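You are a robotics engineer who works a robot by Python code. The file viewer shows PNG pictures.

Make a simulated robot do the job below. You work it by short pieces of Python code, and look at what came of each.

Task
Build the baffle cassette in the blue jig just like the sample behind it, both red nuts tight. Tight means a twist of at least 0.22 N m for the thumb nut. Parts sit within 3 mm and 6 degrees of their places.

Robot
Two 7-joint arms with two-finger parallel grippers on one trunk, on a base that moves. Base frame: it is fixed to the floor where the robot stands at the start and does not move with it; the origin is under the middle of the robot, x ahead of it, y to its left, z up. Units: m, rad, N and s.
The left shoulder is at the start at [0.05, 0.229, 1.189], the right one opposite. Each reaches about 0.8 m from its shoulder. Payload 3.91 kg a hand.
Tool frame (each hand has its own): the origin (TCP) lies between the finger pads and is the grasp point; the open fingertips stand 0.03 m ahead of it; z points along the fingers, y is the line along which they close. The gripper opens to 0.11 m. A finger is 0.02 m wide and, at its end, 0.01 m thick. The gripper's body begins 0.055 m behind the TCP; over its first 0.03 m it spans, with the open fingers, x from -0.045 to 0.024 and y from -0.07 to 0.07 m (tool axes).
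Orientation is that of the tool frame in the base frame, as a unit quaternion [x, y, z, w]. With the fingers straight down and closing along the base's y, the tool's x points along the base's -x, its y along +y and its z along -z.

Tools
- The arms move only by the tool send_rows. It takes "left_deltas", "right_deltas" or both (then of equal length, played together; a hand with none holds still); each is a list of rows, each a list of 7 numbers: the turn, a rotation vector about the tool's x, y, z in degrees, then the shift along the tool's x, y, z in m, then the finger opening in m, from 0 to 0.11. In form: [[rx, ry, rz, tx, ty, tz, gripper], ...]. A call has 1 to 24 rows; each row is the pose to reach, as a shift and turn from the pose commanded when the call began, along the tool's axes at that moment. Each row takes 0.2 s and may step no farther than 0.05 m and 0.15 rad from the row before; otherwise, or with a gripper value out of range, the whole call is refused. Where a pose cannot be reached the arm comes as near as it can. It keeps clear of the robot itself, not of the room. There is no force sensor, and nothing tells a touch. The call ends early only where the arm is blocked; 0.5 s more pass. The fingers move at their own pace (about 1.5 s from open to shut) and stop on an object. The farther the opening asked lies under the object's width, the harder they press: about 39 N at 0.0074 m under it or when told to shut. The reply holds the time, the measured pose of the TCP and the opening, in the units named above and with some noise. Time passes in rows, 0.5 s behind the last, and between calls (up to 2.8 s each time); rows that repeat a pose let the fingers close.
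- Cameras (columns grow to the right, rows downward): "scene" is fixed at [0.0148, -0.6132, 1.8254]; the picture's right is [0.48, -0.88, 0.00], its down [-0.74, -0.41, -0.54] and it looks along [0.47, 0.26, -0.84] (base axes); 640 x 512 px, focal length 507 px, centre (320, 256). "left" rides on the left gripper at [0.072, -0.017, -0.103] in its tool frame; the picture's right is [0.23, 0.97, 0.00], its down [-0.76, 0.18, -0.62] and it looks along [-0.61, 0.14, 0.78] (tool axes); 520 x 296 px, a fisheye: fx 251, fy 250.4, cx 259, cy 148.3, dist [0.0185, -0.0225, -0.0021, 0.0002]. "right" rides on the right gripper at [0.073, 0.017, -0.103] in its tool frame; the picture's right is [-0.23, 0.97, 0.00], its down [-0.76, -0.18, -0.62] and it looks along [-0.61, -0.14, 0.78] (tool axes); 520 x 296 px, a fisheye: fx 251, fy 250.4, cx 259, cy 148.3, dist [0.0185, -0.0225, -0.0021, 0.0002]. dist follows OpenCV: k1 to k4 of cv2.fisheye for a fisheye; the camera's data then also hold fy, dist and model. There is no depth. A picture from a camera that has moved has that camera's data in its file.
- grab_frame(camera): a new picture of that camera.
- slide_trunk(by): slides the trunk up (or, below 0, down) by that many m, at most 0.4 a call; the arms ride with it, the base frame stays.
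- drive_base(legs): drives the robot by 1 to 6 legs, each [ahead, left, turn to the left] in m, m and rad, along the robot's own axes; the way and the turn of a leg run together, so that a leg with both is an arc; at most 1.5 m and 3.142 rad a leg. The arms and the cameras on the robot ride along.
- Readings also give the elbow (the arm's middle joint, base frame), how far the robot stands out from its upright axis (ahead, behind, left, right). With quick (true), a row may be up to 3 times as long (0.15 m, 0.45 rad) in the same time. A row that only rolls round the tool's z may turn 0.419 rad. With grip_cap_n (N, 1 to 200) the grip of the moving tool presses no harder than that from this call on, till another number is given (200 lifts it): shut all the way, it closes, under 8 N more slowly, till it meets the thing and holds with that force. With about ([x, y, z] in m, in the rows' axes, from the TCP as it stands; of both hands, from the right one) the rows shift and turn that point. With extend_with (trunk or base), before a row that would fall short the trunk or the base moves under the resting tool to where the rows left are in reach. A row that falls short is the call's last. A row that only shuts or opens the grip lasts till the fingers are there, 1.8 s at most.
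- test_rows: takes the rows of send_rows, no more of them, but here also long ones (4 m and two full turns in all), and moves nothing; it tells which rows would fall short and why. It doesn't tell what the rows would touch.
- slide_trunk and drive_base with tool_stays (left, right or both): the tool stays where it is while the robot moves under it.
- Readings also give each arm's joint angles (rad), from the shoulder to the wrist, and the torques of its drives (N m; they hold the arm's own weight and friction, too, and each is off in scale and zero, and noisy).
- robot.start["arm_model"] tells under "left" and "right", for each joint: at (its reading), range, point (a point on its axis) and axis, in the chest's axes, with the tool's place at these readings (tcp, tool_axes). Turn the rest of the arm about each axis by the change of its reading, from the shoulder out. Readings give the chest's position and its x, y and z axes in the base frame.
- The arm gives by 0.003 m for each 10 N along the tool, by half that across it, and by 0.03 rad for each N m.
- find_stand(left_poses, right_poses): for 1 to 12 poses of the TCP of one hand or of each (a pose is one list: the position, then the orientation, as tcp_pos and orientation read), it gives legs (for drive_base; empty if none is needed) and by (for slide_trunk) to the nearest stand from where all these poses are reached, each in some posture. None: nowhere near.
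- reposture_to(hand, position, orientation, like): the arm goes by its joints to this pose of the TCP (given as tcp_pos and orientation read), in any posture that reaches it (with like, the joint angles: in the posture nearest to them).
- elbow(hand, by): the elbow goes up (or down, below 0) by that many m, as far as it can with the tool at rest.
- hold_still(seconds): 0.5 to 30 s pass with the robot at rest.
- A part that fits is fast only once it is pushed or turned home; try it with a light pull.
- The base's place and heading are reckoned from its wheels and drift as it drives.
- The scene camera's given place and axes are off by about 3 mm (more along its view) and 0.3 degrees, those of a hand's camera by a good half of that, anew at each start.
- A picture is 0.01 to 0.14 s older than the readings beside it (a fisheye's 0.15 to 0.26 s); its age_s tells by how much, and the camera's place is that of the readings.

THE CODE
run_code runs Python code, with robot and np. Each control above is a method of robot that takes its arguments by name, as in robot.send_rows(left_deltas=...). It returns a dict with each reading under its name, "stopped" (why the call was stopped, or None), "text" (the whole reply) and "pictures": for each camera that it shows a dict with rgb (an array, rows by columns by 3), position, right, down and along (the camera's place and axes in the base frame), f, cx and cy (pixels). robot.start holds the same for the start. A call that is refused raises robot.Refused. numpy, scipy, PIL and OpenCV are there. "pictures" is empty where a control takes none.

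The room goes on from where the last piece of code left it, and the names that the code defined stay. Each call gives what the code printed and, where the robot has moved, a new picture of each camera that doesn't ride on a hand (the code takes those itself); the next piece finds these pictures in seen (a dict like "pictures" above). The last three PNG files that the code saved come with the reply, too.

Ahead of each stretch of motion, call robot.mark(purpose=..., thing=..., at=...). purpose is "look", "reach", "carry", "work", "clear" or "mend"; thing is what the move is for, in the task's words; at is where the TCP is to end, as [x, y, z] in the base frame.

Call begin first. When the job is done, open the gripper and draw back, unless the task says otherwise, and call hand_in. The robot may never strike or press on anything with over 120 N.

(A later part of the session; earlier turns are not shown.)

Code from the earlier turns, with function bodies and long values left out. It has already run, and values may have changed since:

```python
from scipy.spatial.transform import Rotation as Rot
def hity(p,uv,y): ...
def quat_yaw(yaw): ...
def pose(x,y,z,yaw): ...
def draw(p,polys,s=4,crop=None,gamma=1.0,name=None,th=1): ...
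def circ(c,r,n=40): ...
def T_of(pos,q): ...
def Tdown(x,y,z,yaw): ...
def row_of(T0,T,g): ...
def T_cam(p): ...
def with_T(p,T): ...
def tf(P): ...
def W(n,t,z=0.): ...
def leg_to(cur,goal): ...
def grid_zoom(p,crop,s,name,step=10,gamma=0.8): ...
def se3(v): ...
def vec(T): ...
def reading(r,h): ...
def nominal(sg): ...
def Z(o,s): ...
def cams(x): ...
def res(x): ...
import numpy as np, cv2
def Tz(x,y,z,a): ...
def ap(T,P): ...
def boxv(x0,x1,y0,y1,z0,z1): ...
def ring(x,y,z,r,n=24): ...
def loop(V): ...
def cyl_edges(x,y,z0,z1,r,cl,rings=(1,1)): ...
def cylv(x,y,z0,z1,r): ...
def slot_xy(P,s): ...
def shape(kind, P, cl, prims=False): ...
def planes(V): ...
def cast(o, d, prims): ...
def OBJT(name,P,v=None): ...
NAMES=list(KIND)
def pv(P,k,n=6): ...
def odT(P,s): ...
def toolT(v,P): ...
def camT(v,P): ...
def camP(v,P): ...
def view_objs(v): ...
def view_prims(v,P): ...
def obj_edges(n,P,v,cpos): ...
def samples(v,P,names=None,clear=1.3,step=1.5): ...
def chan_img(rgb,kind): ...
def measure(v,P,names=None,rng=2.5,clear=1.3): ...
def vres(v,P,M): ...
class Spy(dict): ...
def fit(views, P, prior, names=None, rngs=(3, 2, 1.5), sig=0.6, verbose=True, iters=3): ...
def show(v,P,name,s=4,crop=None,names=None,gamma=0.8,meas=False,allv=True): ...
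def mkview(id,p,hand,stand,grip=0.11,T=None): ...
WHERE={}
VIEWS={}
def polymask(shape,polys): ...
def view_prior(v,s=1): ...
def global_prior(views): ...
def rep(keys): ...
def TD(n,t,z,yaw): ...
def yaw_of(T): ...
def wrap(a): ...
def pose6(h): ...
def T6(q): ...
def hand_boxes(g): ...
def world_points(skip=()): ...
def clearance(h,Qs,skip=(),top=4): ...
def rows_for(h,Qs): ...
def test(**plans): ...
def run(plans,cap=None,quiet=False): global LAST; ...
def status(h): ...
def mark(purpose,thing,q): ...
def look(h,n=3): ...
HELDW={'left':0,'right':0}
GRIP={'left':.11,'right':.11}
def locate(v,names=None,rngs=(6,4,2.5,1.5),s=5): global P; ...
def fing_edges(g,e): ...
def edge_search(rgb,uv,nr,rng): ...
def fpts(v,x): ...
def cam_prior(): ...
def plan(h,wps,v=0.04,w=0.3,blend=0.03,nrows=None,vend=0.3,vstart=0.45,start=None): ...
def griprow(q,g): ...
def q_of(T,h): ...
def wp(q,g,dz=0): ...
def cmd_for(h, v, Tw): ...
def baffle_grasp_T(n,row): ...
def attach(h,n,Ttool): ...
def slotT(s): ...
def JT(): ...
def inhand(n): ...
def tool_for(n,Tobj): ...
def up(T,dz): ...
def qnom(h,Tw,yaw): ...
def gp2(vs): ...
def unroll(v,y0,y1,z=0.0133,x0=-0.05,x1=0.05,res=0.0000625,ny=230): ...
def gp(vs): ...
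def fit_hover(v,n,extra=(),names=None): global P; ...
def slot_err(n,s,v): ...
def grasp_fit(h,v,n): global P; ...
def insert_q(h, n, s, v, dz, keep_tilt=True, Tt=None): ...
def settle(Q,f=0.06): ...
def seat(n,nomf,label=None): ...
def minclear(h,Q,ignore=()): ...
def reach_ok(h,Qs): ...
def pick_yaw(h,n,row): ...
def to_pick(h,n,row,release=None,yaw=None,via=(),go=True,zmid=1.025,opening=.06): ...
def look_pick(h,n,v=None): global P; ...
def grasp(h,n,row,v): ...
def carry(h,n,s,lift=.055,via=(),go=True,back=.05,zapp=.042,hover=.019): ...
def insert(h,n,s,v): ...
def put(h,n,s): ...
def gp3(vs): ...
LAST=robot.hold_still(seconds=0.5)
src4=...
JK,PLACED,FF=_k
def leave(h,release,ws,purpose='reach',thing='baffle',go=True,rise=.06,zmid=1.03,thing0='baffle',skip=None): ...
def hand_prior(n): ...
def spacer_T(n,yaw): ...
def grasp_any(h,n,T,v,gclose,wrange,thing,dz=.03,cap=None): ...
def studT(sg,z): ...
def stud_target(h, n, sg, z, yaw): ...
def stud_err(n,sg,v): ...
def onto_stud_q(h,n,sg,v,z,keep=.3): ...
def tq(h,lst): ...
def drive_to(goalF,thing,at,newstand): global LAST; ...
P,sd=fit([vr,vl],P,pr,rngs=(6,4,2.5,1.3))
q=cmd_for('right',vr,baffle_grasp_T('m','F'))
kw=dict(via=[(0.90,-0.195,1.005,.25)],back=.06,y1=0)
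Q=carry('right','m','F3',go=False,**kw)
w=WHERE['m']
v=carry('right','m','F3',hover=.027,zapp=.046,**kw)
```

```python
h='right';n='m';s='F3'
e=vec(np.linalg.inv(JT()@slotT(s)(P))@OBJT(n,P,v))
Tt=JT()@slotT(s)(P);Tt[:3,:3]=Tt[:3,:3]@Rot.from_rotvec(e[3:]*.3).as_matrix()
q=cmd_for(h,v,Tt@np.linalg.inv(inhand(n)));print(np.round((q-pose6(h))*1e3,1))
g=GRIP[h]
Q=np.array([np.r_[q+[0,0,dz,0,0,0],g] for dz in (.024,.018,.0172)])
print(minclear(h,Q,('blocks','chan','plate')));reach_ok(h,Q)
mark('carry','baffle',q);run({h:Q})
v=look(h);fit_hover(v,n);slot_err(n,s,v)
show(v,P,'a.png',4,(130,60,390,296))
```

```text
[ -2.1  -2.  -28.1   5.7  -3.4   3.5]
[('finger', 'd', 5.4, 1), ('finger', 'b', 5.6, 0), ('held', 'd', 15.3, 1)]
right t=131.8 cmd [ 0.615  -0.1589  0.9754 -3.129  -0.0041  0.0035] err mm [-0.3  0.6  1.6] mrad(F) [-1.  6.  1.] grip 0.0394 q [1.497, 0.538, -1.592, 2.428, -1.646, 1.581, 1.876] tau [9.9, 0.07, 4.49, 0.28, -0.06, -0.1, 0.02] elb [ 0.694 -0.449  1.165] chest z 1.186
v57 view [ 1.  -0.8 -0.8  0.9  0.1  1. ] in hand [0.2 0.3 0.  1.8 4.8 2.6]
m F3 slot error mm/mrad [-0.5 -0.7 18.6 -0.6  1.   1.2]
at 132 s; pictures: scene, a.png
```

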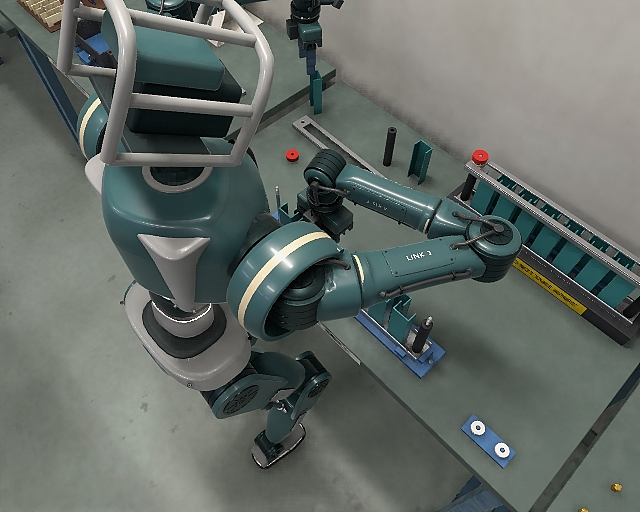

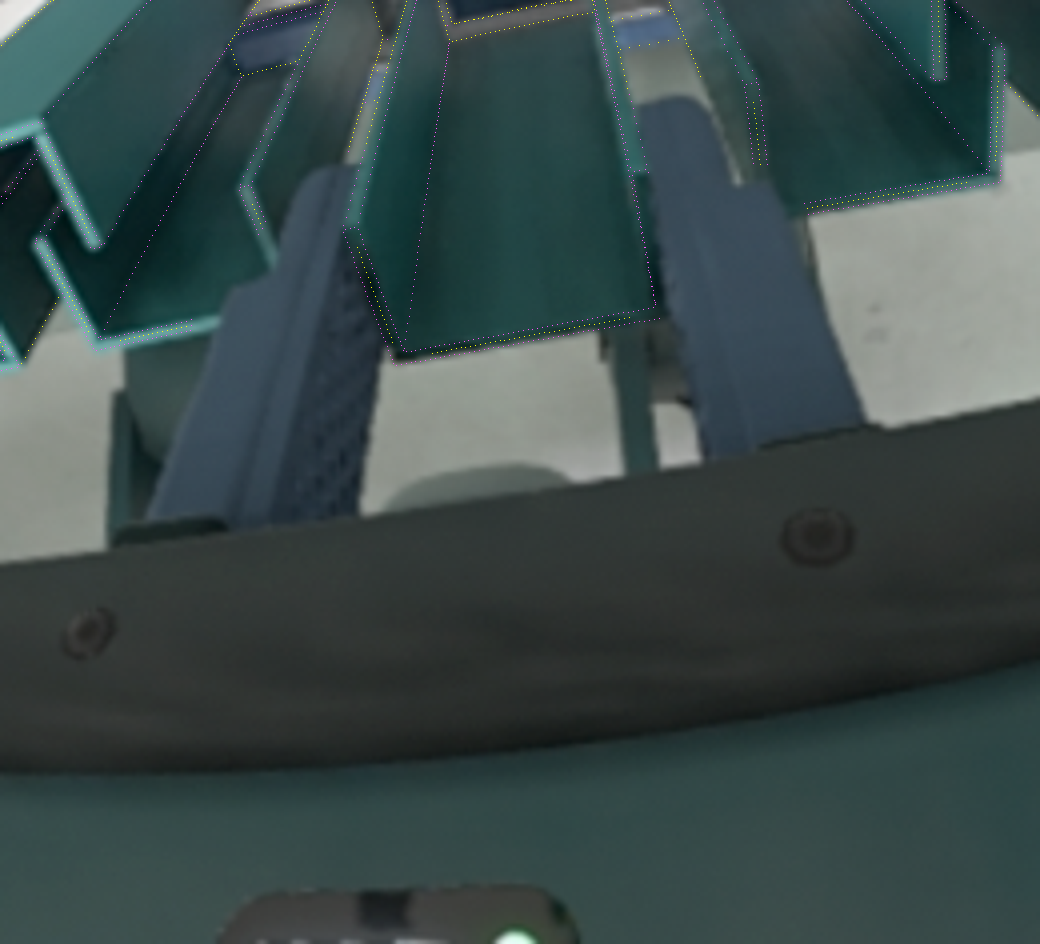

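```python
v=insert('right','m','F3',v)
show(v,P,'a.png',2)
```

```text
right t=132.9 cmd [ 0.6154 -0.1583  0.9573 -3.1298 -0.0036  0.0028] err mm [ 0.2 -0.6  3.1] mrad(F) [1. 3. 2.] grip 0.0394 q [1.464, 0.536, -1.63, 2.419, -1.71, 1.567, 1.873] tau [8.54, 0.06, 3.82, 0.83, 0.18, -0.37, 0.01] elb [ 0.69  -0.448  1.155] chest z 1.1861
v58 pose offset [ 1.2 -1.4  0.3 -1.3  1.4  0.6]
m F3 slot error mm/mrad [ 0.5 -0.   0.8 -1.5 -2.1  1.8]
held residual 0.25
at 133 s; pictures: scene, a.png
```

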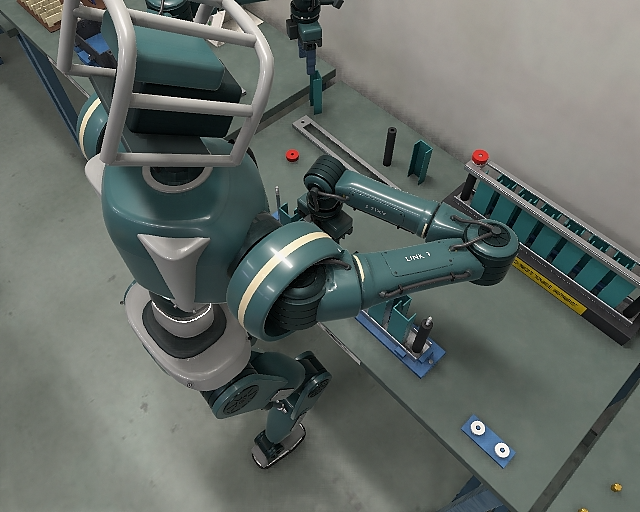

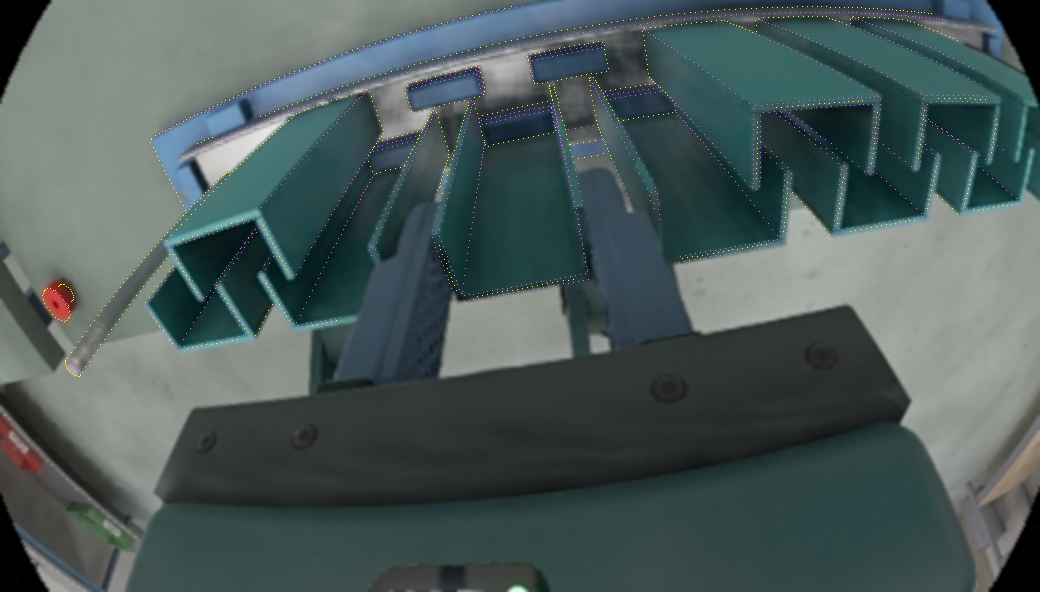

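```python
put('right','m','F3')
Q=to_pick('right','l','B',release=.045,go=False)
print(np.round(Q,3))
v=to_pick('right','l','B',release=.045)
show(v,P,'a.png',2)
```

```text
to l 14 rows [('finger', 'b', 2.7, 0), ('finger', 'd', 3.4, 0), ('finger', 'l', 29.4, 13)]
[[ 0.615 -0.158  0.975 -3.13  -0.004  0.003  0.045]
 [ 0.62  -0.158  1.014 -3.131 -0.004  0.003  0.045]
 [ 0.656 -0.154  1.025 -3.137 -0.003  0.003  0.06 ]
 [ 0.695 -0.149  1.025 -3.144 -0.003  0.002  0.06 ]
 [ 0.734 -0.145  1.025 -3.152 -0.002  0.002  0.06 ]
 [ 0.773 -0.14   1.025 -3.159 -0.002  0.002  0.06 ]
 [ 0.813 -0.136  1.025 -3.166 -0.002  0.001  0.06 ]
 [ 0.852 -0.131  1.025 -3.173 -0.001  0.001  0.06 ]
 [ 0.891 -0.127  1.025 -3.181 -0.001  0.001  0.06 ]
 [ 0.93  -0.122  1.025 -3.188 -0.001  0.     0.06 ]
 [ 0.97  -0.118  1.024 -3.195 -0.     0.     0.06 ]
 [ 0.987 -0.116  1.008 -3.198  0.     0.     0.06 ]
 [ 0.987 -0.116  0.997 -3.198  0.     0.     0.06 ]
 [ 0.987 -0.116  0.996 -3.198  0.     0.     0.06 ]]
to l 14 rows [('finger', 'b', 2.7, 0), ('finger', 'd', 3.4, 0), ('finger', 'l', 29.4, 13)]
right t=136.8 cmd [ 0.9875 -0.1156  0.996  -3.1984  0.      0.    ] err mm [-0.5  1.5  1.5] mrad(F) [ 4. -1.  6.] grip 0.0597 q [1.56, -0.099, -1.531, 0.456, -1.607, 1.578, 0.606] tau [18.21, 0.05, 2.58, 0.43, -0.07, -0.12, 0.04] elb [ 0.724 -0.257  1.186] chest z 1.1877
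v59 view [ 1.1  1.6  0.3  0.8 -3.3  0.5] l moved [ 0.3 -0.1 -6.2] pts 109 med 0.11
at 137 s; pictures: scene, a.png
```

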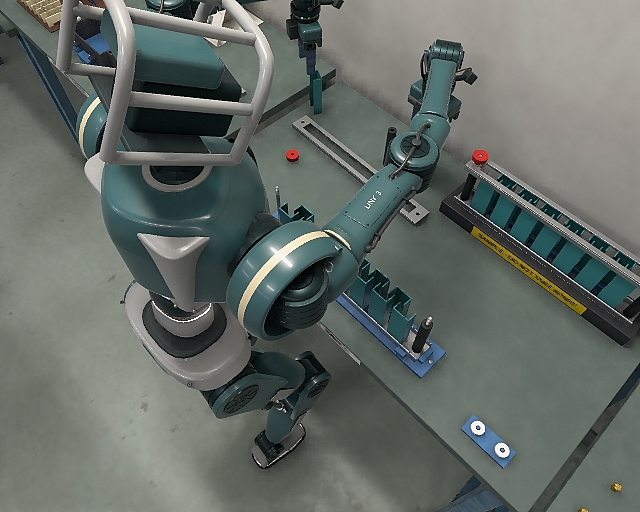

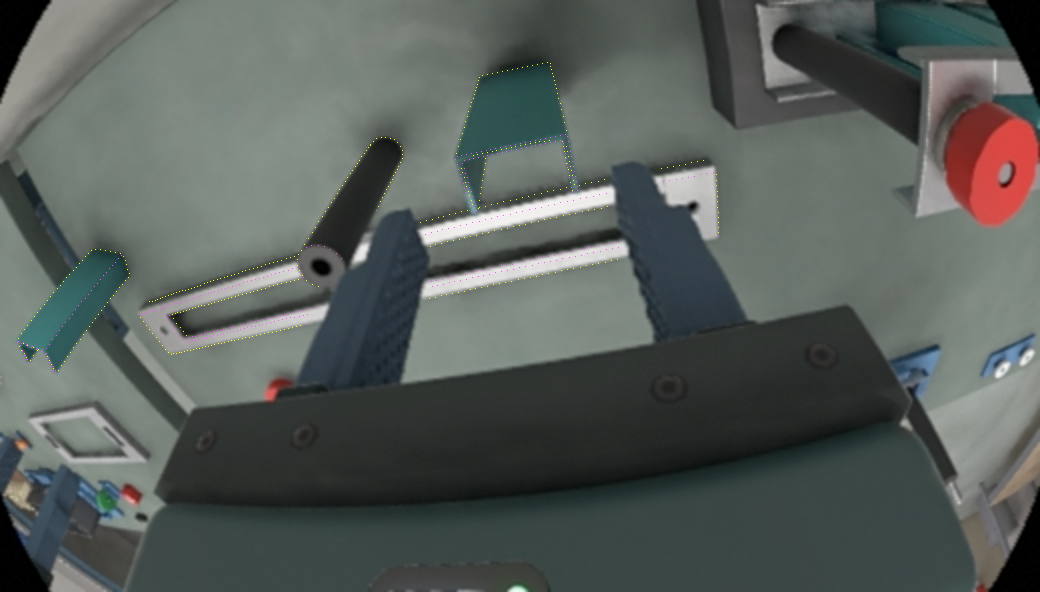

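```python
v=grasp('right','l','B',v)
show(v,P,'a.png',2)
Q=carry('right','l','B3',go=False);print(np.round(Q,3))
```

```text
grasp [ -0.3  -0.7 -51.8 -10.7  -2.5  -1.6] [('finger', 'l', 9.7, 3), ('finger', 's2', 31.6, 3), ('body', 'sample', 50.4, 2)]
right t=139.1 cmd [ 0.9872 -0.1164  0.9442 -3.2091 -0.0025 -0.0016] err mm [-0.9  1.9  0.7] mrad(F) [ 2.  2. -2.] grip 0.0394 q [1.477, -0.112, -1.557, 0.431, -1.63, 1.497, 0.611] tau [18.34, -0.43, 2.48, 0.33, 0.02, -0.05, -0.02] elb [ 0.72  -0.253  1.158] chest z 1.1877
v60 view [ 0.1  0.9 -0.   1.7 -4.4  0.8] moved [-0.1  0.4  8.4] in tool [  2.3   0.5 126. ] axis [   -5.6    -1.7 -1000. ] x [-1000.    15.     6.]
carry l B3 14 rows [('finger', 'k', 6.3, 13), ('held', 'd', 7.1, 13), ('held', 'm', 7.5, 11)]
[[ 0.987 -0.116  0.961 -3.209 -0.002 -0.001  0.034]
 [ 0.98  -0.118  0.996 -3.208 -0.    -0.     0.034]
 [ 0.945 -0.126  0.999 -3.201  0.     0.001  0.034]
 [ 0.908 -0.134  0.999 -3.194  0.     0.001  0.034]
 [ 0.872 -0.143  1.    -3.187  0.     0.001  0.034]
 [ 0.836 -0.151  1.    -3.18   0.     0.002  0.034]
 [ 0.8   -0.159  1.    -3.173  0.     0.002  0.034]
 [ 0.763 -0.168  1.    -3.166  0.     0.003  0.034]
 [ 0.727 -0.176  1.    -3.16   0.     0.003  0.034]
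 [ 0.691 -0.184  1.    -3.153  0.     0.004  0.034]
 [ 0.654 -0.186  1.    -3.151  0.     0.004  0.034]
 [ 0.634 -0.186  0.989 -3.151  0.     0.004  0.034]
 [ 0.634 -0.186  0.978 -3.151  0.     0.004  0.034]
 [ 0.634 -0.186  0.977 -3.151  0.     0.004  0.034]]
at 139 s; pictures: scene, a.png
```

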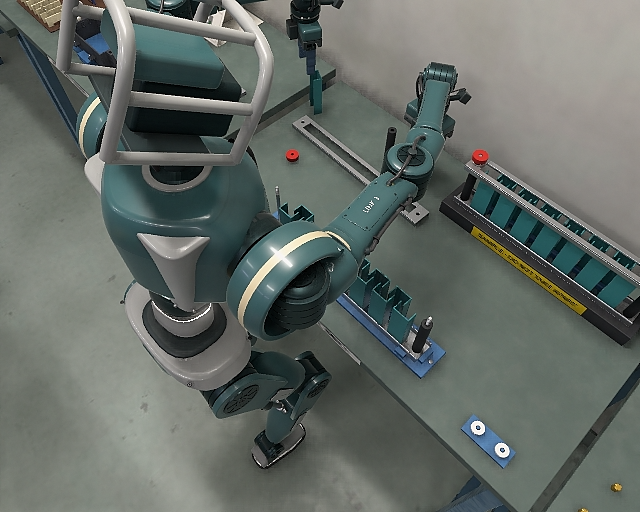

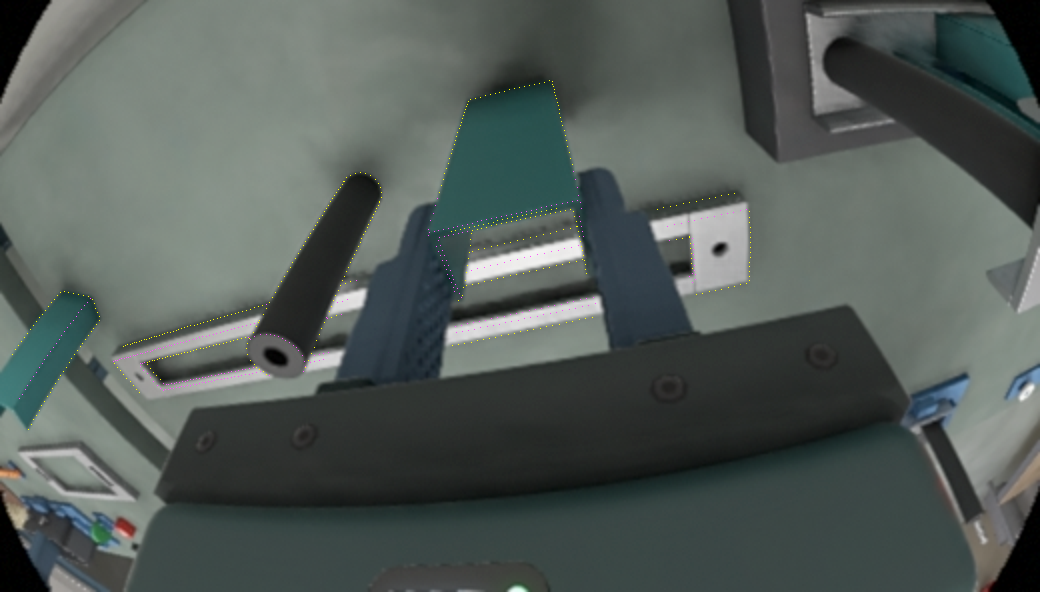

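```python
v=carry('right','l','B3')
show(v,P,'a.png',4,(130,0,390,200))
```

```text
carry l B3 14 rows [('finger', 'k', 6.3, 13), ('held', 'd', 7.1, 13), ('held', 'm', 7.5, 11)]
right t=142.1 cmd [ 0.6339 -0.1859  0.9774 -3.1513  0.0003  0.0037] err mm [-0.2  1.5  1.4] mrad(F) [ 2.  7. -3.] grip 0.0394 q [1.501, 0.67, -1.573, 2.426, -1.63, 1.578, 1.765] tau [10.42, -0.29, 4.66, 0.45, -0.02, -0.09, -0.04] elb [ 0.67  -0.486  1.168] chest z 1.1848
v61 pose offset [ 1.5 -0.1 -3.3 -2.5  0.1  0.7]
l B3 slot error mm/mrad [-0.1 -0.7 23.8  0.8 -5.1 -1. ]
at 142 s; pictures: scene, a.png
```

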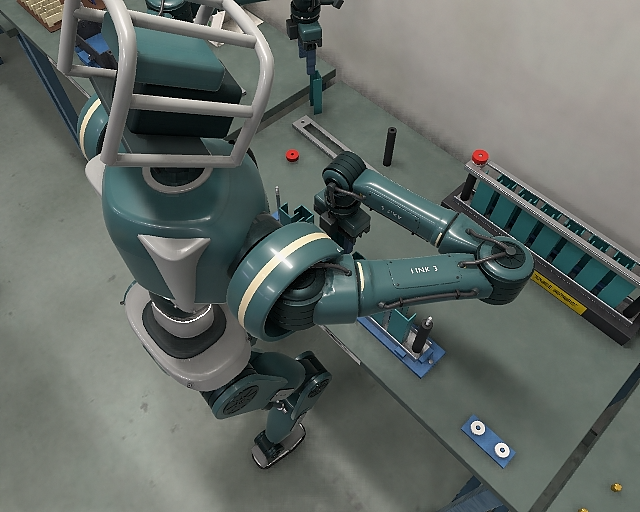

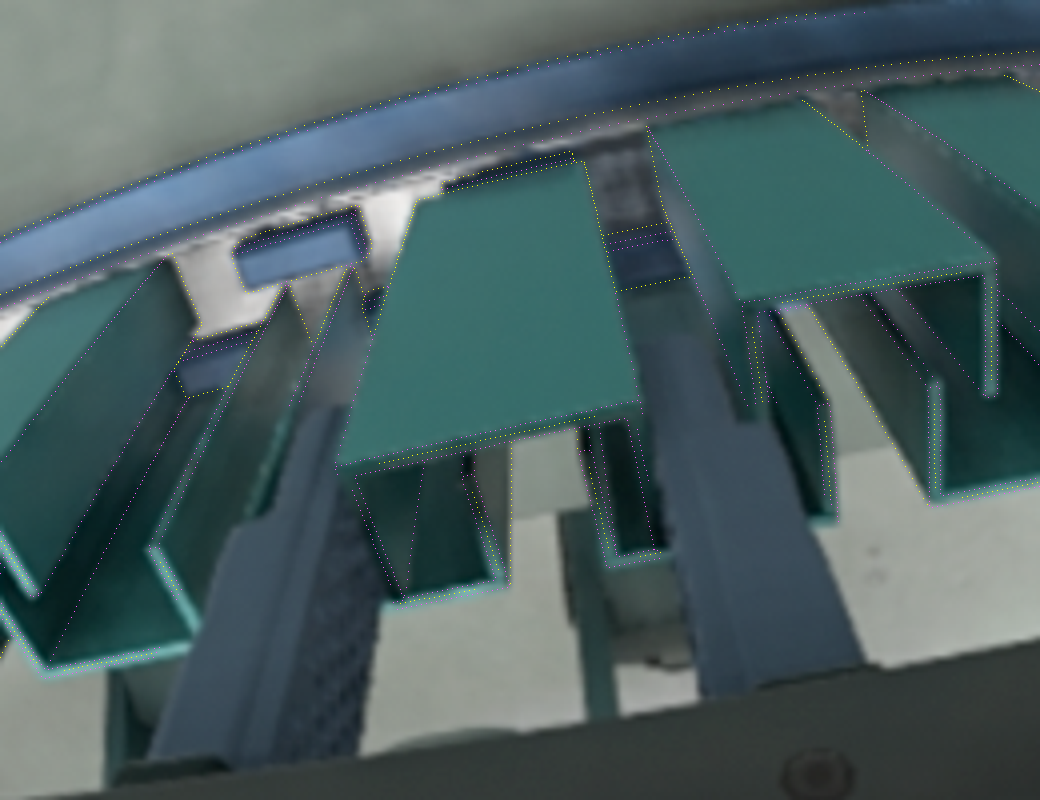

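```python
v2=look('right',6);print(v2['p'].get('age_s'))
locate(v2,[x for x in NAMES if x!='l'],(4,3,2,1.3),3);slot_err('l','B3',v2)
M=measure(v2,P,None,2)
for k,m_ in M.items():
    r=vres(v2,P,{k:m_});print(k,len(r),'%.2f %.2f'%(np.median(r),np.median(abs(r))),end='; ')
print(np.round((toolT(v2,P)[:3,3]-pose6('right')[:3])*1e3,1))
print([ (k,np.round((toolT(VIEWS[k],P)[:3,3]-VIEWS[k]['cmd'][:3,3])*1e3,1)) for k in ('v56','v57','v58','v59','v60','v61')])
show(v2,P,'a.png',2,meas=True)
```

```text
0.196
v62 pose offset [ 1.5 -0.1 -3.3 -2.6  0.1  0.7]
l B3 slot error mm/mrad [-0.1 -0.7 23.8  0.9 -5.  -1. ]
a 118 -0.53 0.59; b 55 -0.09 0.15; c 59 -0.12 0.37; d 23 -0.00 0.08; f 57 0.43 0.47; g 89 0.51 0.51; h 57 0.07 0.34; i 34 -0.27 0.27; j 101 0.05 0.27; k 43 0.05 0.31; l 62 -0.17 0.29; m 62 0.12 0.25; s1 28 0.10 0.13; n1 35 0.06 0.24; plate 159 0.12 0.16; chan 165 -0.40 0.50; blocks 102 -0.02 0.22; studs 125 0.10 0.13; [0.2 0.5 5.4]
[('v56', array([0.2, 0.7, 1.2])), ('v57', array([0.3, 0.4, 2.6])), ('v58', array([0.4, 0.6, 2.9])), ('v59', array([-0.1, -0.7,  1.8])), ('v60', array([-1.7,  0.1,  1. ])), ('v61', array([0.2, 0.5, 5.4]))]
at 142 s; pictures: a.png
```

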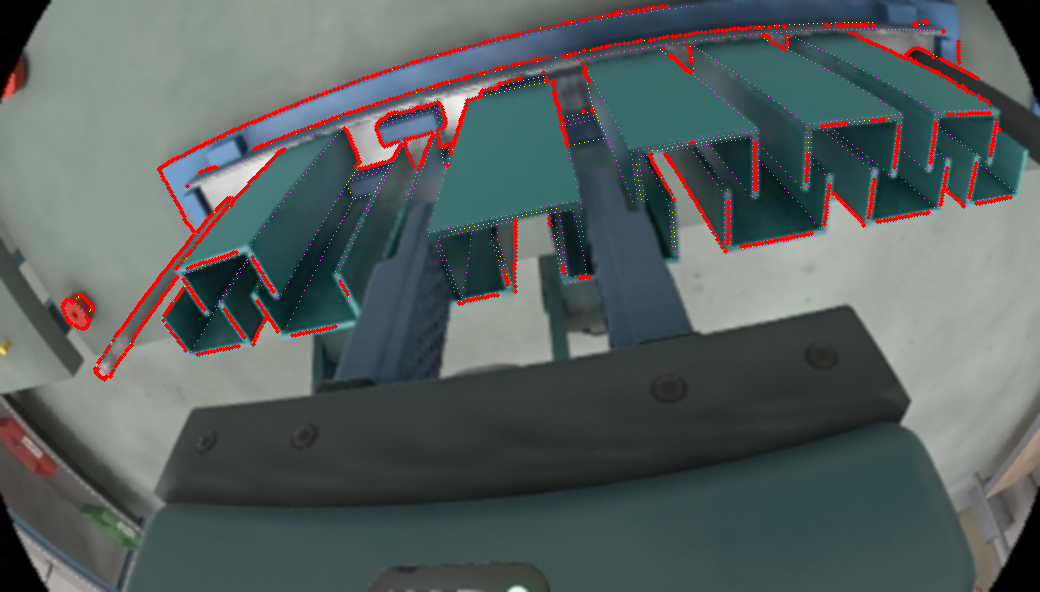

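```python
v=v2;v['cmd'][2,3]+=.003
FF[('right',2)][2]+=.0015
v=insert('right','l','B3',v)
show(v,P,'a.png',2)
```

```text
right t=143.4 cmd [ 0.6334 -0.1867  0.9571 -3.1506  0.001   0.0002] err mm [1.2 0.3 2.7] mrad(F) [ 1.  2. -2.] grip 0.0394 q [1.459, 0.672, -1.618, 2.426, -1.714, 1.56, 1.766] tau [9.48, 0.33, 4.4, 1.19, -0.43, -0.25, 0.03] elb [ 0.669 -0.483  1.153] chest z 1.1848
v63 pose offset [ 0.3 -1.2  0.4 -1.7  1.   1.6]
l B3 slot error mm/mrad [-0.8  0.1  0.1  3.2  5.8 -0.3]
held residual 0.27
at 143 s; pictures: scene, a.png
```

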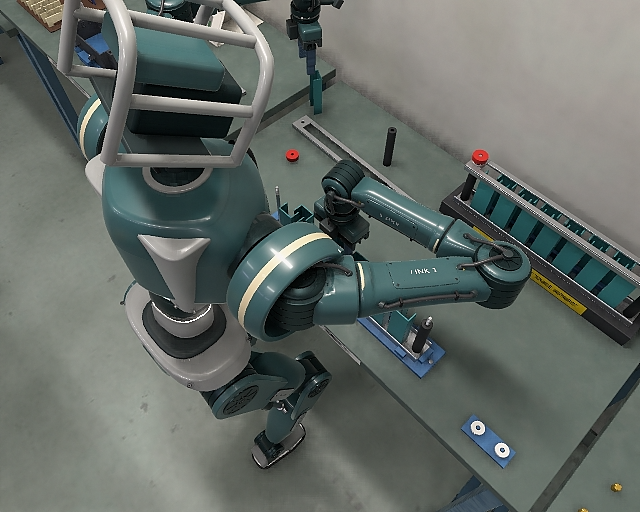

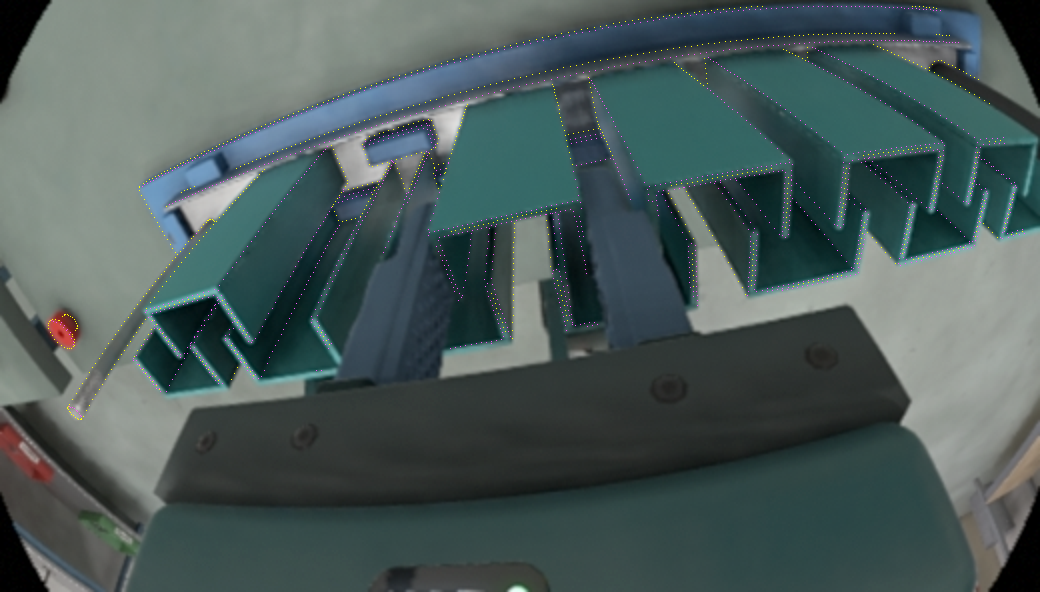

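```python
put('right','l','B3')
h='right';q0=np.r_[pose6(h),GRIP[h]];pre=griprow(q0,.046)
QR=settle(plan(h,[(q0[0],q0[1],1.03,q0[3],.046,q0[4],q0[5]),(0.80,-0.37,1.03,-np.pi/2,.07)],start=pre[-1],blend=.03))
print(len(QR),minclear(h,QR,[('finger','l')]));reach_ok(h,QR)
print(np.round(QR,3))
ql=qnom('left',up(baffle_grasp_T('e','B'),.05),pick_yaw('left','e','B'))
QL=settle(plan('left',[(ql[0],ql[1],1.03,ql[3],.06),wp(ql,.06)],blend=.02,nrows=4))
print(np.round(QL,3),minclear('left',QL));reach_ok('left',QL)
```

```text
15 [('finger', 'k', 2.4, 0), ('finger', 'm', 8.7, 0), ('finger', 'd', 8.8, 0)]
[[ 0.633 -0.187  0.975 -3.151  0.001  0.     0.046]
 [ 0.635 -0.188  1.013 -3.138  0.001  0.     0.046]
 [ 0.649 -0.204  1.03  -3.001  0.001  0.     0.046]
 [ 0.664 -0.221  1.03  -2.858  0.001  0.     0.07 ]
 [ 0.679 -0.237  1.03  -2.715  0.001  0.     0.07 ]
 [ 0.694 -0.254  1.03  -2.572  0.001  0.     0.07 ]
 [ 0.71  -0.27   1.03  -2.429  0.001  0.     0.07 ]
 [ 0.725 -0.287  1.03  -2.286  0.     0.     0.07 ]
 [ 0.74  -0.304  1.03  -2.143  0.     0.     0.07 ]
 [ 0.755 -0.32   1.03  -2.     0.     0.     0.07 ]
 [ 0.77  -0.337  1.03  -1.857  0.     0.     0.07 ]
 [ 0.785 -0.353  1.03  -1.714  0.     0.     0.07 ]
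 [ 0.795 -0.365  1.03  -1.614  0.     0.     0.07 ]
 [ 0.8   -0.37   1.03  -1.573  0.     0.     0.07 ]
 [ 0.8   -0.37   1.03  -1.571  0.     0.     0.07 ]]
[[0.948 0.246 1.03  2.678 0.    0.    0.06 ]
 [0.975 0.254 1.024 2.671 0.    0.    0.06 ]
 [0.978 0.256 1.005 2.67  0.    0.    0.06 ]
 [0.978 0.256 0.996 2.67  0.    0.    0.06 ]
 [0.978 0.256 0.996 2.67  0.    0.    0.06 ]] [('finger', 'e', 29.4, 4), ('body', 'e', 113.0, 4), ('finger', 'fr', 131.3, 4)]
at 143 s; pictures: scene
```

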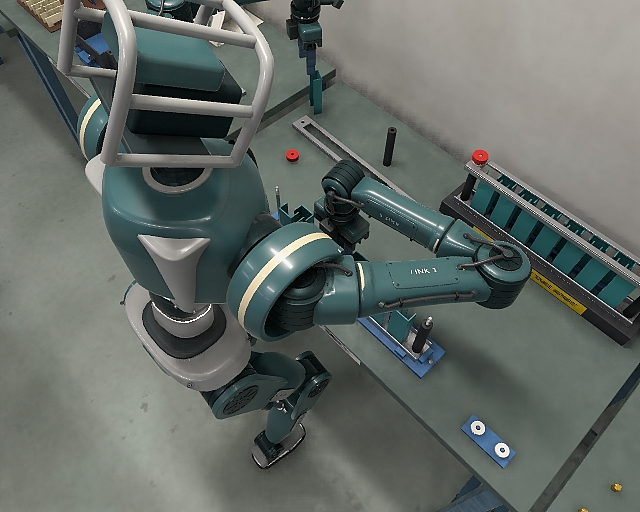

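```python
mark('clear','baffle',q0);run({'right':pre},quiet=True)
mark('reach','baffle',ql);run({'right':QR,'left':QL})
vr=look('right');locate(vr)
v=look_pick('left','e')
show(vr,P,'a.png',2);show(v,P,'b.png',2)
```

```text
right t=147.2 cmd [ 0.8    -0.37    1.03   -1.5708  0.      0.    ] err mm [-0.2  0.7  0.1] mrad(F) [ 0.  7. -0.] grip 0.0702 q [1.515, 1.072, -1.391, 1.88, -1.552, 1.707, -0.764] tau [11.02, 0.51, 5.63, 0.42, -0.11, -0.03, 0.05] elb [ 0.583 -0.568  1.179] chest z 1.1865
left t=147.2 cmd [0.9784 0.2556 0.996  2.6702 0.     0.    ] err mm [-0.  -0.2 -0.5] mrad(F) [ 2. -0.  9.] grip 0.0597 q [1.642, 0.6, -1.747, 0.852, -1.438, 1.51, -0.22] tau [21.28, 0.36, 5.16, -1.31, 0.0, 0.05, 0.15] elb [0.68  0.309 1.205] chest z 1.1865
v64 pose offset [ 3.3  0.7 -0.1 -2.1 -0.2 -0.3]
v65 view [-0.1  0.9 -1.2  1.2  2.6 -1.6] e moved [-0.  -0.6 14.4] pts 119 med 0.19
at 147 s; pictures: scene, a.png, b.png
```

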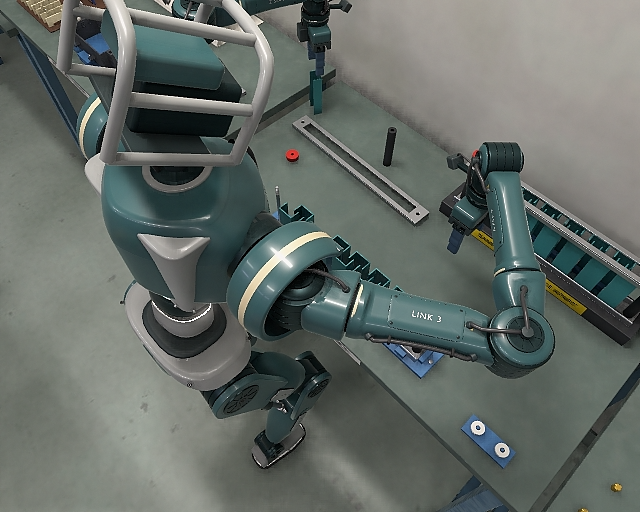

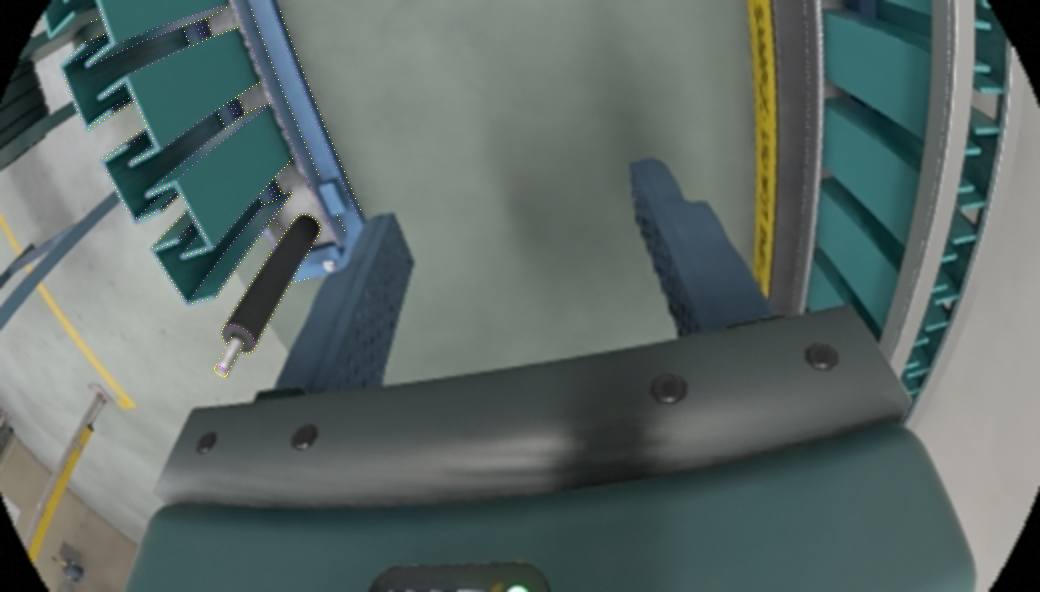

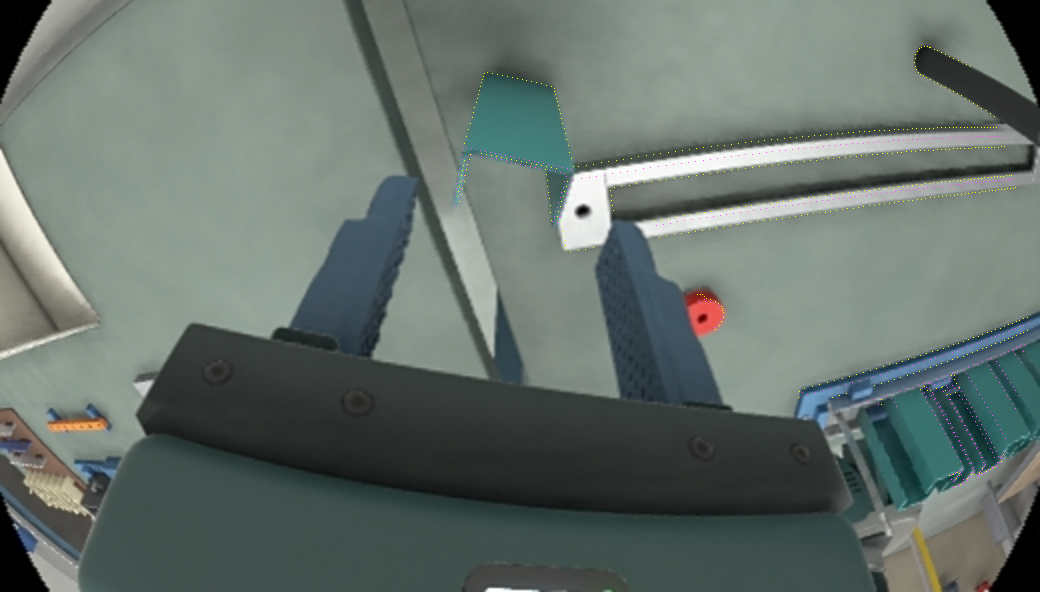

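```python
v=grasp('left','e','B',v)
show(v,P,'a.png',2)
Q=carry('left','e','B2',go=False,back=.06);print(np.round(Q,3));print(FF)
```

```text
grasp [ -0.2   0.3 -51.1   4.5  -1.1   1.2] [('finger', 'e', 8.1, 3), ('body', 'e', 61.9, 3), ('finger', 'fr', 81.7, 3)]
left t=149.5 cmd [ 0.9782  0.2559  0.9449  2.6747 -0.0011  0.0012] err mm [0.  1.9 0.2] mrad(F) [3. 1. 2.] grip 0.0392 q [1.553, 0.593, -1.752, 0.838, -1.454, 1.421, -0.223] tau [21.35, 1.28, 5.16, -1.22, 0.03, 0.02, 0.12] elb [0.686 0.308 1.179] chest z 1.1865
v66 view [ 0.9  1.6 -0.8 -0.1  0.1 -1.8] moved [ 0.4  0.3 -7.6] in tool [  0.8  -0.2 126.6] axis [   -3.2    -1.3 -1000. ] x [-1000.    -2.     3.]
carry e B2 18 rows [('finger', 'a', 2.9, 17), ('held', 'm', 3.8, 16), ('finger', 'm', 6.7, 17)]
[[ 0.978  0.256  0.962  2.675 -0.001  0.001  0.034]
 [ 0.973  0.249  0.998  2.684  0.     0.     0.034]
 [ 0.95   0.218  1.     2.722  0.    -0.     0.034]
 [ 0.927  0.186  1.     2.76   0.001 -0.     0.034]
 [ 0.904  0.155  1.     2.798  0.001 -0.     0.034]
 [ 0.881  0.124  1.     2.837  0.002 -0.     0.034]
 [ 0.858  0.093  1.     2.875  0.002 -0.     0.034]
 [ 0.835  0.062  1.     2.913  0.002 -0.     0.034]
 [ 0.812  0.03   1.     2.952  0.003 -0.     0.034]
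 [ 0.789 -0.001  1.     2.99   0.003 -0.     0.034]
 [ 0.766 -0.032  1.     3.028  0.003 -0.     0.034]
 [ 0.743 -0.063  1.     3.067  0.004 -0.     0.034]
 [ 0.72  -0.094  1.     3.105  0.004 -0.     0.034]
 [ 0.694 -0.123  1.     3.14   0.004 -0.     0.034]
 [ 0.657 -0.128  1.     3.146  0.004 -0.     0.034]
 [ 0.635 -0.128  0.989  3.146  0.004 -0.     0.034]
 [ 0.635 -0.128  0.978  3.146  0.004 -0.     0.034]
 [ 0.635 -0.128  0.977  3.146  0.004 -0.     0.034]]
{('right', 1): array([ 0.0007, -0.    , -0.    , -0.001 ,  0.0006, -0.0019]), ('left', 1): array([ 0.0002,  0.0017, -0.0013, -0.0009,  0.0032, -0.0033]), ('left', 2): array([ 0.0002,  0.0017, -0.0013, -0.0009,  0.0032, -0.0033]), ('right', 2): array([-0.0004, -0.0015, -0.0015,  0.0023, -0.001 , -0.0044])}
at 150 s; pictures: scene, a.png
```

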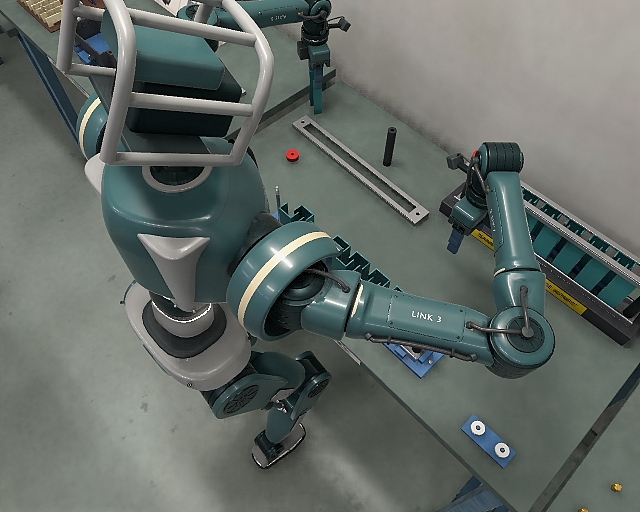

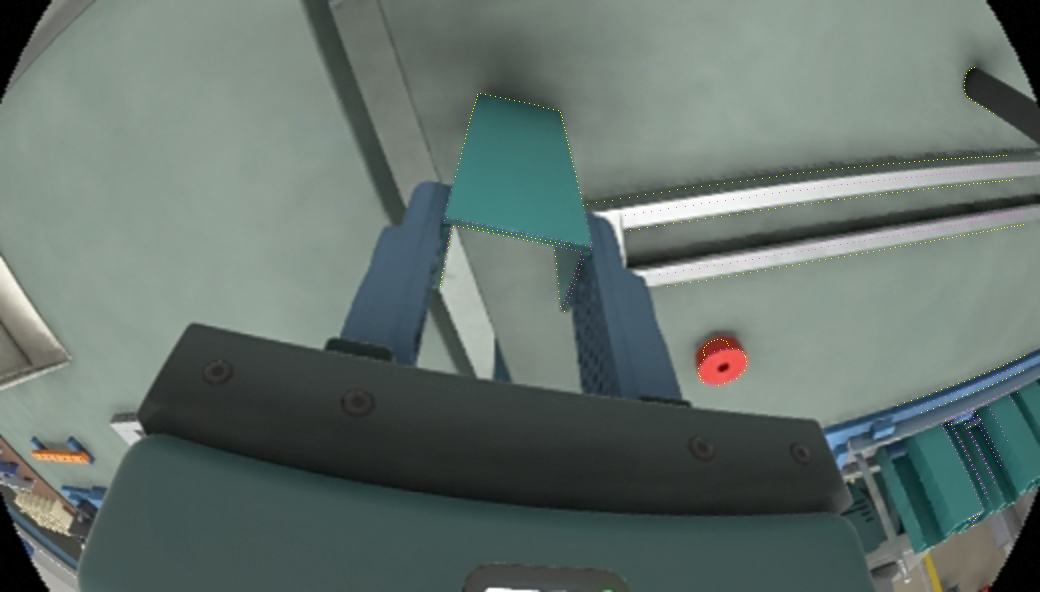

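```python
FF[('left',2)][1]=.0008
v=carry('left','e','B2',back=.06,hover=.025,zapp=.05)
print(np.round((toolT(v,P)[:3,3]-v['cmd'][:3,3])*1e3,1))
print([ (k,np.round((toolT(x,P)[:3,3]-x['cmd'][:3,3])*1e3,1)[2]) for k,x in VIEWS.items() if x['hand']=='left' and 'cmd' in x])
show(v,P,'a.png',4,(130,0,390,200))
```

```text
carry e B2 18 rows [('finger', 'a', 4.2, 17), ('held', 'm', 4.8, 16), ('finger', 'm', 7.7, 17)]
left t=153.5 cmd [ 0.6352 -0.1291  0.9832  3.1461  0.0044 -0.0001] err mm [ 1.8 -0.5  0.4] mrad(F) [3. 1. 1.] grip 0.0392 q [1.745, 0.063, -1.735, 2.019, -1.475, 1.367, 1.941] tau [14.1, 1.45, 6.23, -1.08, -0.11, 0.05, 0.18] elb [0.722 0.149 1.234] chest z 1.1847
v67 pose offset [ 0.7 -0.7 -0.9 -0.9  1.5 -1.1]
e B2 slot error mm/mrad [-4.4 -1.4 24.7 -6.9  3.8  2.8]
[ 3.1 -1.6  1.1]
[('v3', np.float64(-0.0)), ('v26', np.float64(0.3)), ('v27', np.float64(0.7)), ('v28', np.float64(0.2)), ('v29', np.float64(1.5)), ('v30', np.float64(1.2)), ('v31', np.float64(-0.1)), ('v32', np.float64(2.4)), ('v33', np.float64(2.9)), ('v34', np.float64(3.5)), ('v35', np.float64(0.1)), ('v36', np.float64(1.7)), ('v37', np.float64(4.4)), ('v38', np.float64(4.4)), ('v39', np.float64(2.4)), ('v40', np.float64(0.9)), ('v41', np.float64(0.9)), ('v42', np.float64(1.2)), ('v43', np.float64(1.0)), ('v54', np.float64(0.9)), ('v65', np.float64(1.1)), ('v66', np.float64(0.8)), ('v67', np.float64(1.1))]
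at 154 s; pictures: scene, a.png
```

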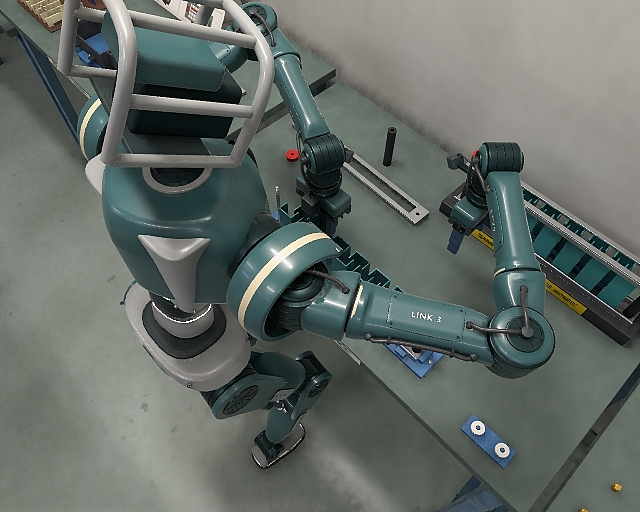

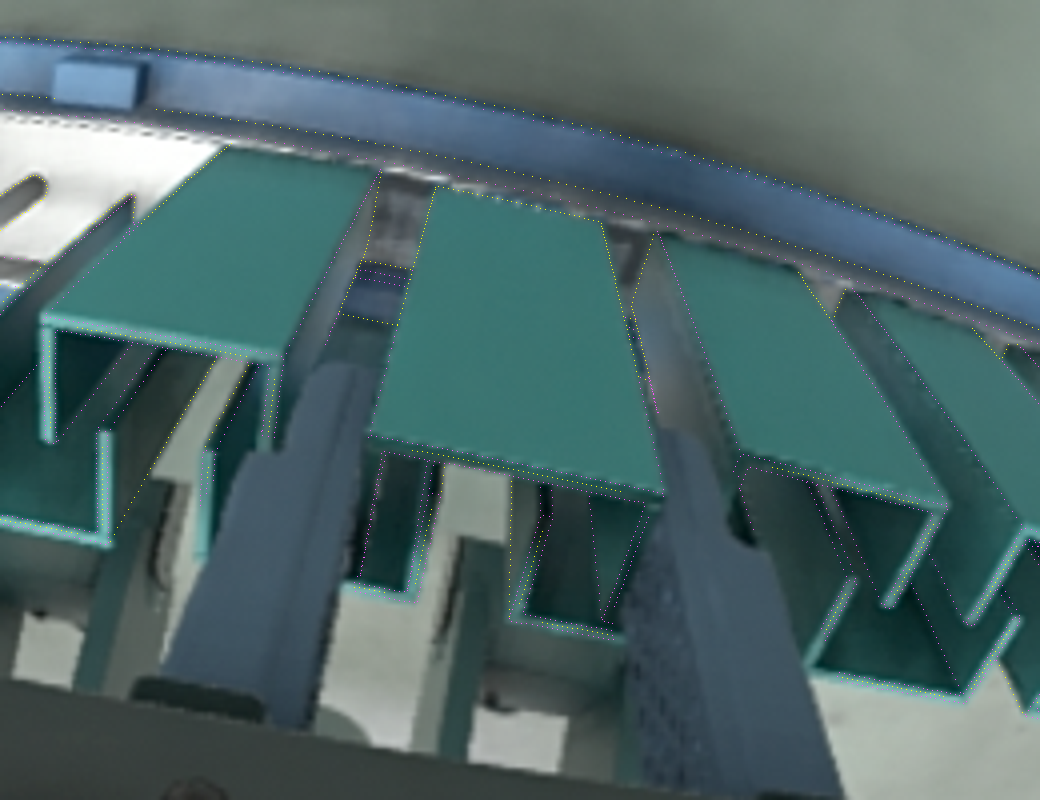

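```python
h='left';n='e';s='B2'
e=vec(np.linalg.inv(JT()@slotT(s)(P))@OBJT(n,P,v))
Tt=JT()@slotT(s)(P);Tt[:3,:3]=Tt[:3,:3]@Rot.from_rotvec(e[3:]*.3).as_matrix()
q=cmd_for(h,v,Tt@np.linalg.inv(inhand(n)));q0=pose6(h);q[:2]=q0[:2]+(q-q0)[:2]*.85;print(np.round((q-q0)*1e3,1))
g=GRIP[h]
Q=np.array([np.r_[q+[0,0,dz,0,0,0],g] for dz in (.022,.0175,.017)])
print(minclear(h,Q,('blocks','chan','plate')));reach_ok(h,Q)
mark('carry','baffle',q);run({h:Q})
v=look(h);locate(v,[x for x in NAMES if x!=n],(3.5,2,1.3),3);slot_err(n,s,v)
print(np.round((toolT(v,P)[:3,3]-v['cmd'][:3,3])*1e3,1))
show(v,P,'a.png',4,(130,0,390,200))
```

```text
[ -3.4  -0.7 -24.7  -1.9  -4.9   2.7]
[('finger', 'a', 4.2, 0), ('held', 'm', 5.2, 0), ('finger', 'l', 6.9, 0)]
left t=154.3 cmd [ 0.6317 -0.1298  0.9755  3.1442 -0.0004  0.0025] err mm [ 2.4 -1.3  0.1] mrad(F) [3. 6. 5.] grip 0.0392 q [1.73, 0.058, -1.749, 2.025, -1.492, 1.351, 1.953] tau [14.25, 1.82, 6.2, -0.68, -0.13, 0.01, 0.22] elb [0.724 0.149 1.23 ] chest z 1.1847
v68 pose offset [ 1.3 -0.7 -1.7 -0.3  2.7 -1.3]
e B2 slot error mm/mrad [ 0.2  0.5 17.9 -0.9 -2.8  3. ]
[ 2.8 -2.1  2. ]
at 154 s; pictures: scene, a.png
```

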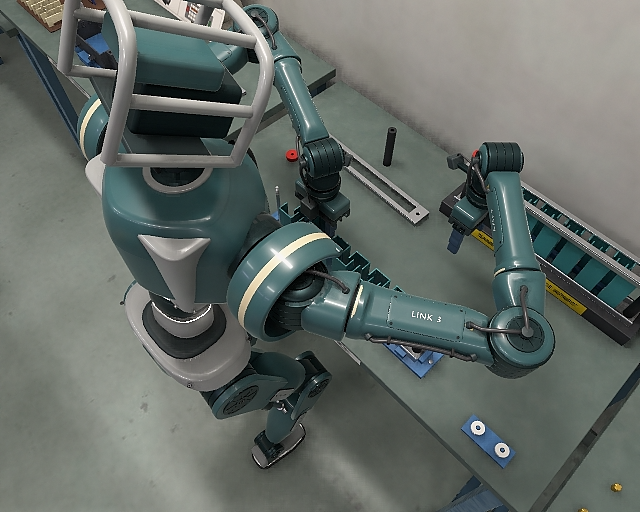

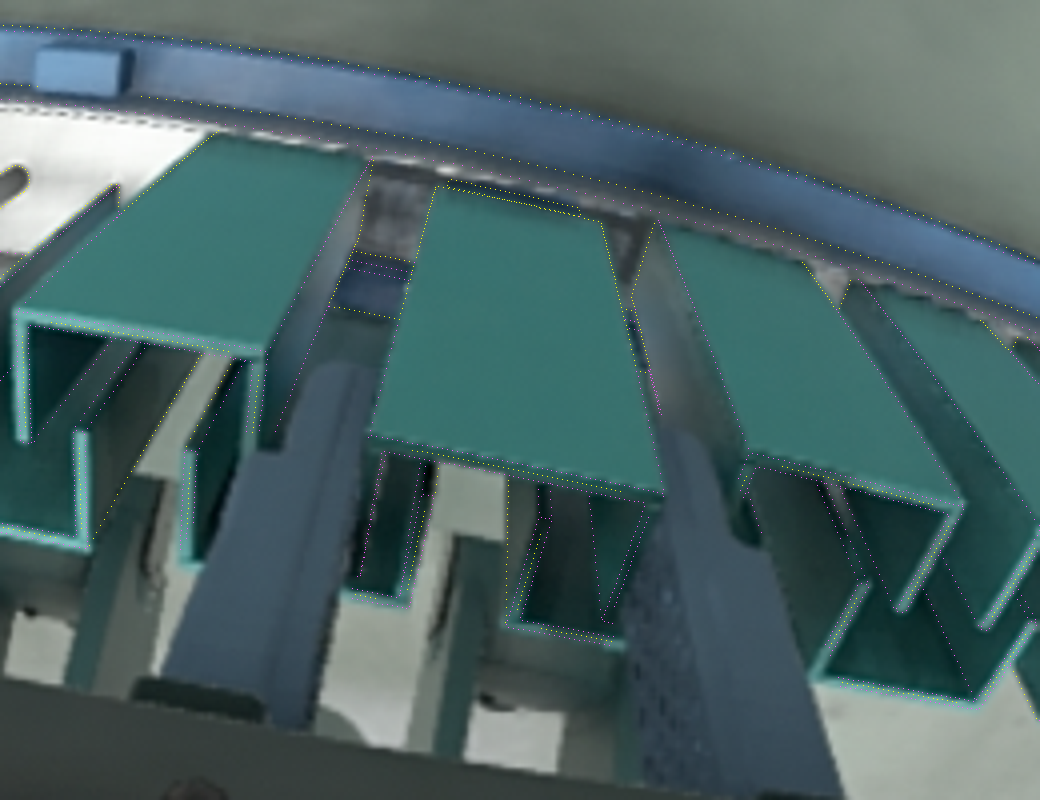

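```python
v=insert('left','e','B2',v)
show(v,P,'a.png',2)
```

```text
left t=155.5 cmd [ 0.6316 -0.1292  0.9581  3.1421 -0.0011  0.0005] err mm [ 2.  -0.2  0.9] mrad(F) [4. 6. 7.] grip 0.0392 q [1.703, 0.052, -1.784, 2.023, -1.534, 1.328, 1.958] tau [13.51, 1.27, 5.33, -1.07, -0.15, 0.03, 0.18] elb [0.724 0.148 1.221] chest z 1.1848
v69 pose offset [ 1.2 -0.9 -0.8 -2.5  1.4 -0.6]
e B2 slot error mm/mrad [-0.1 -0.7  0.4  0.1 -1.9  2.4]
held residual 0.31
at 156 s; pictures: scene, a.png
```

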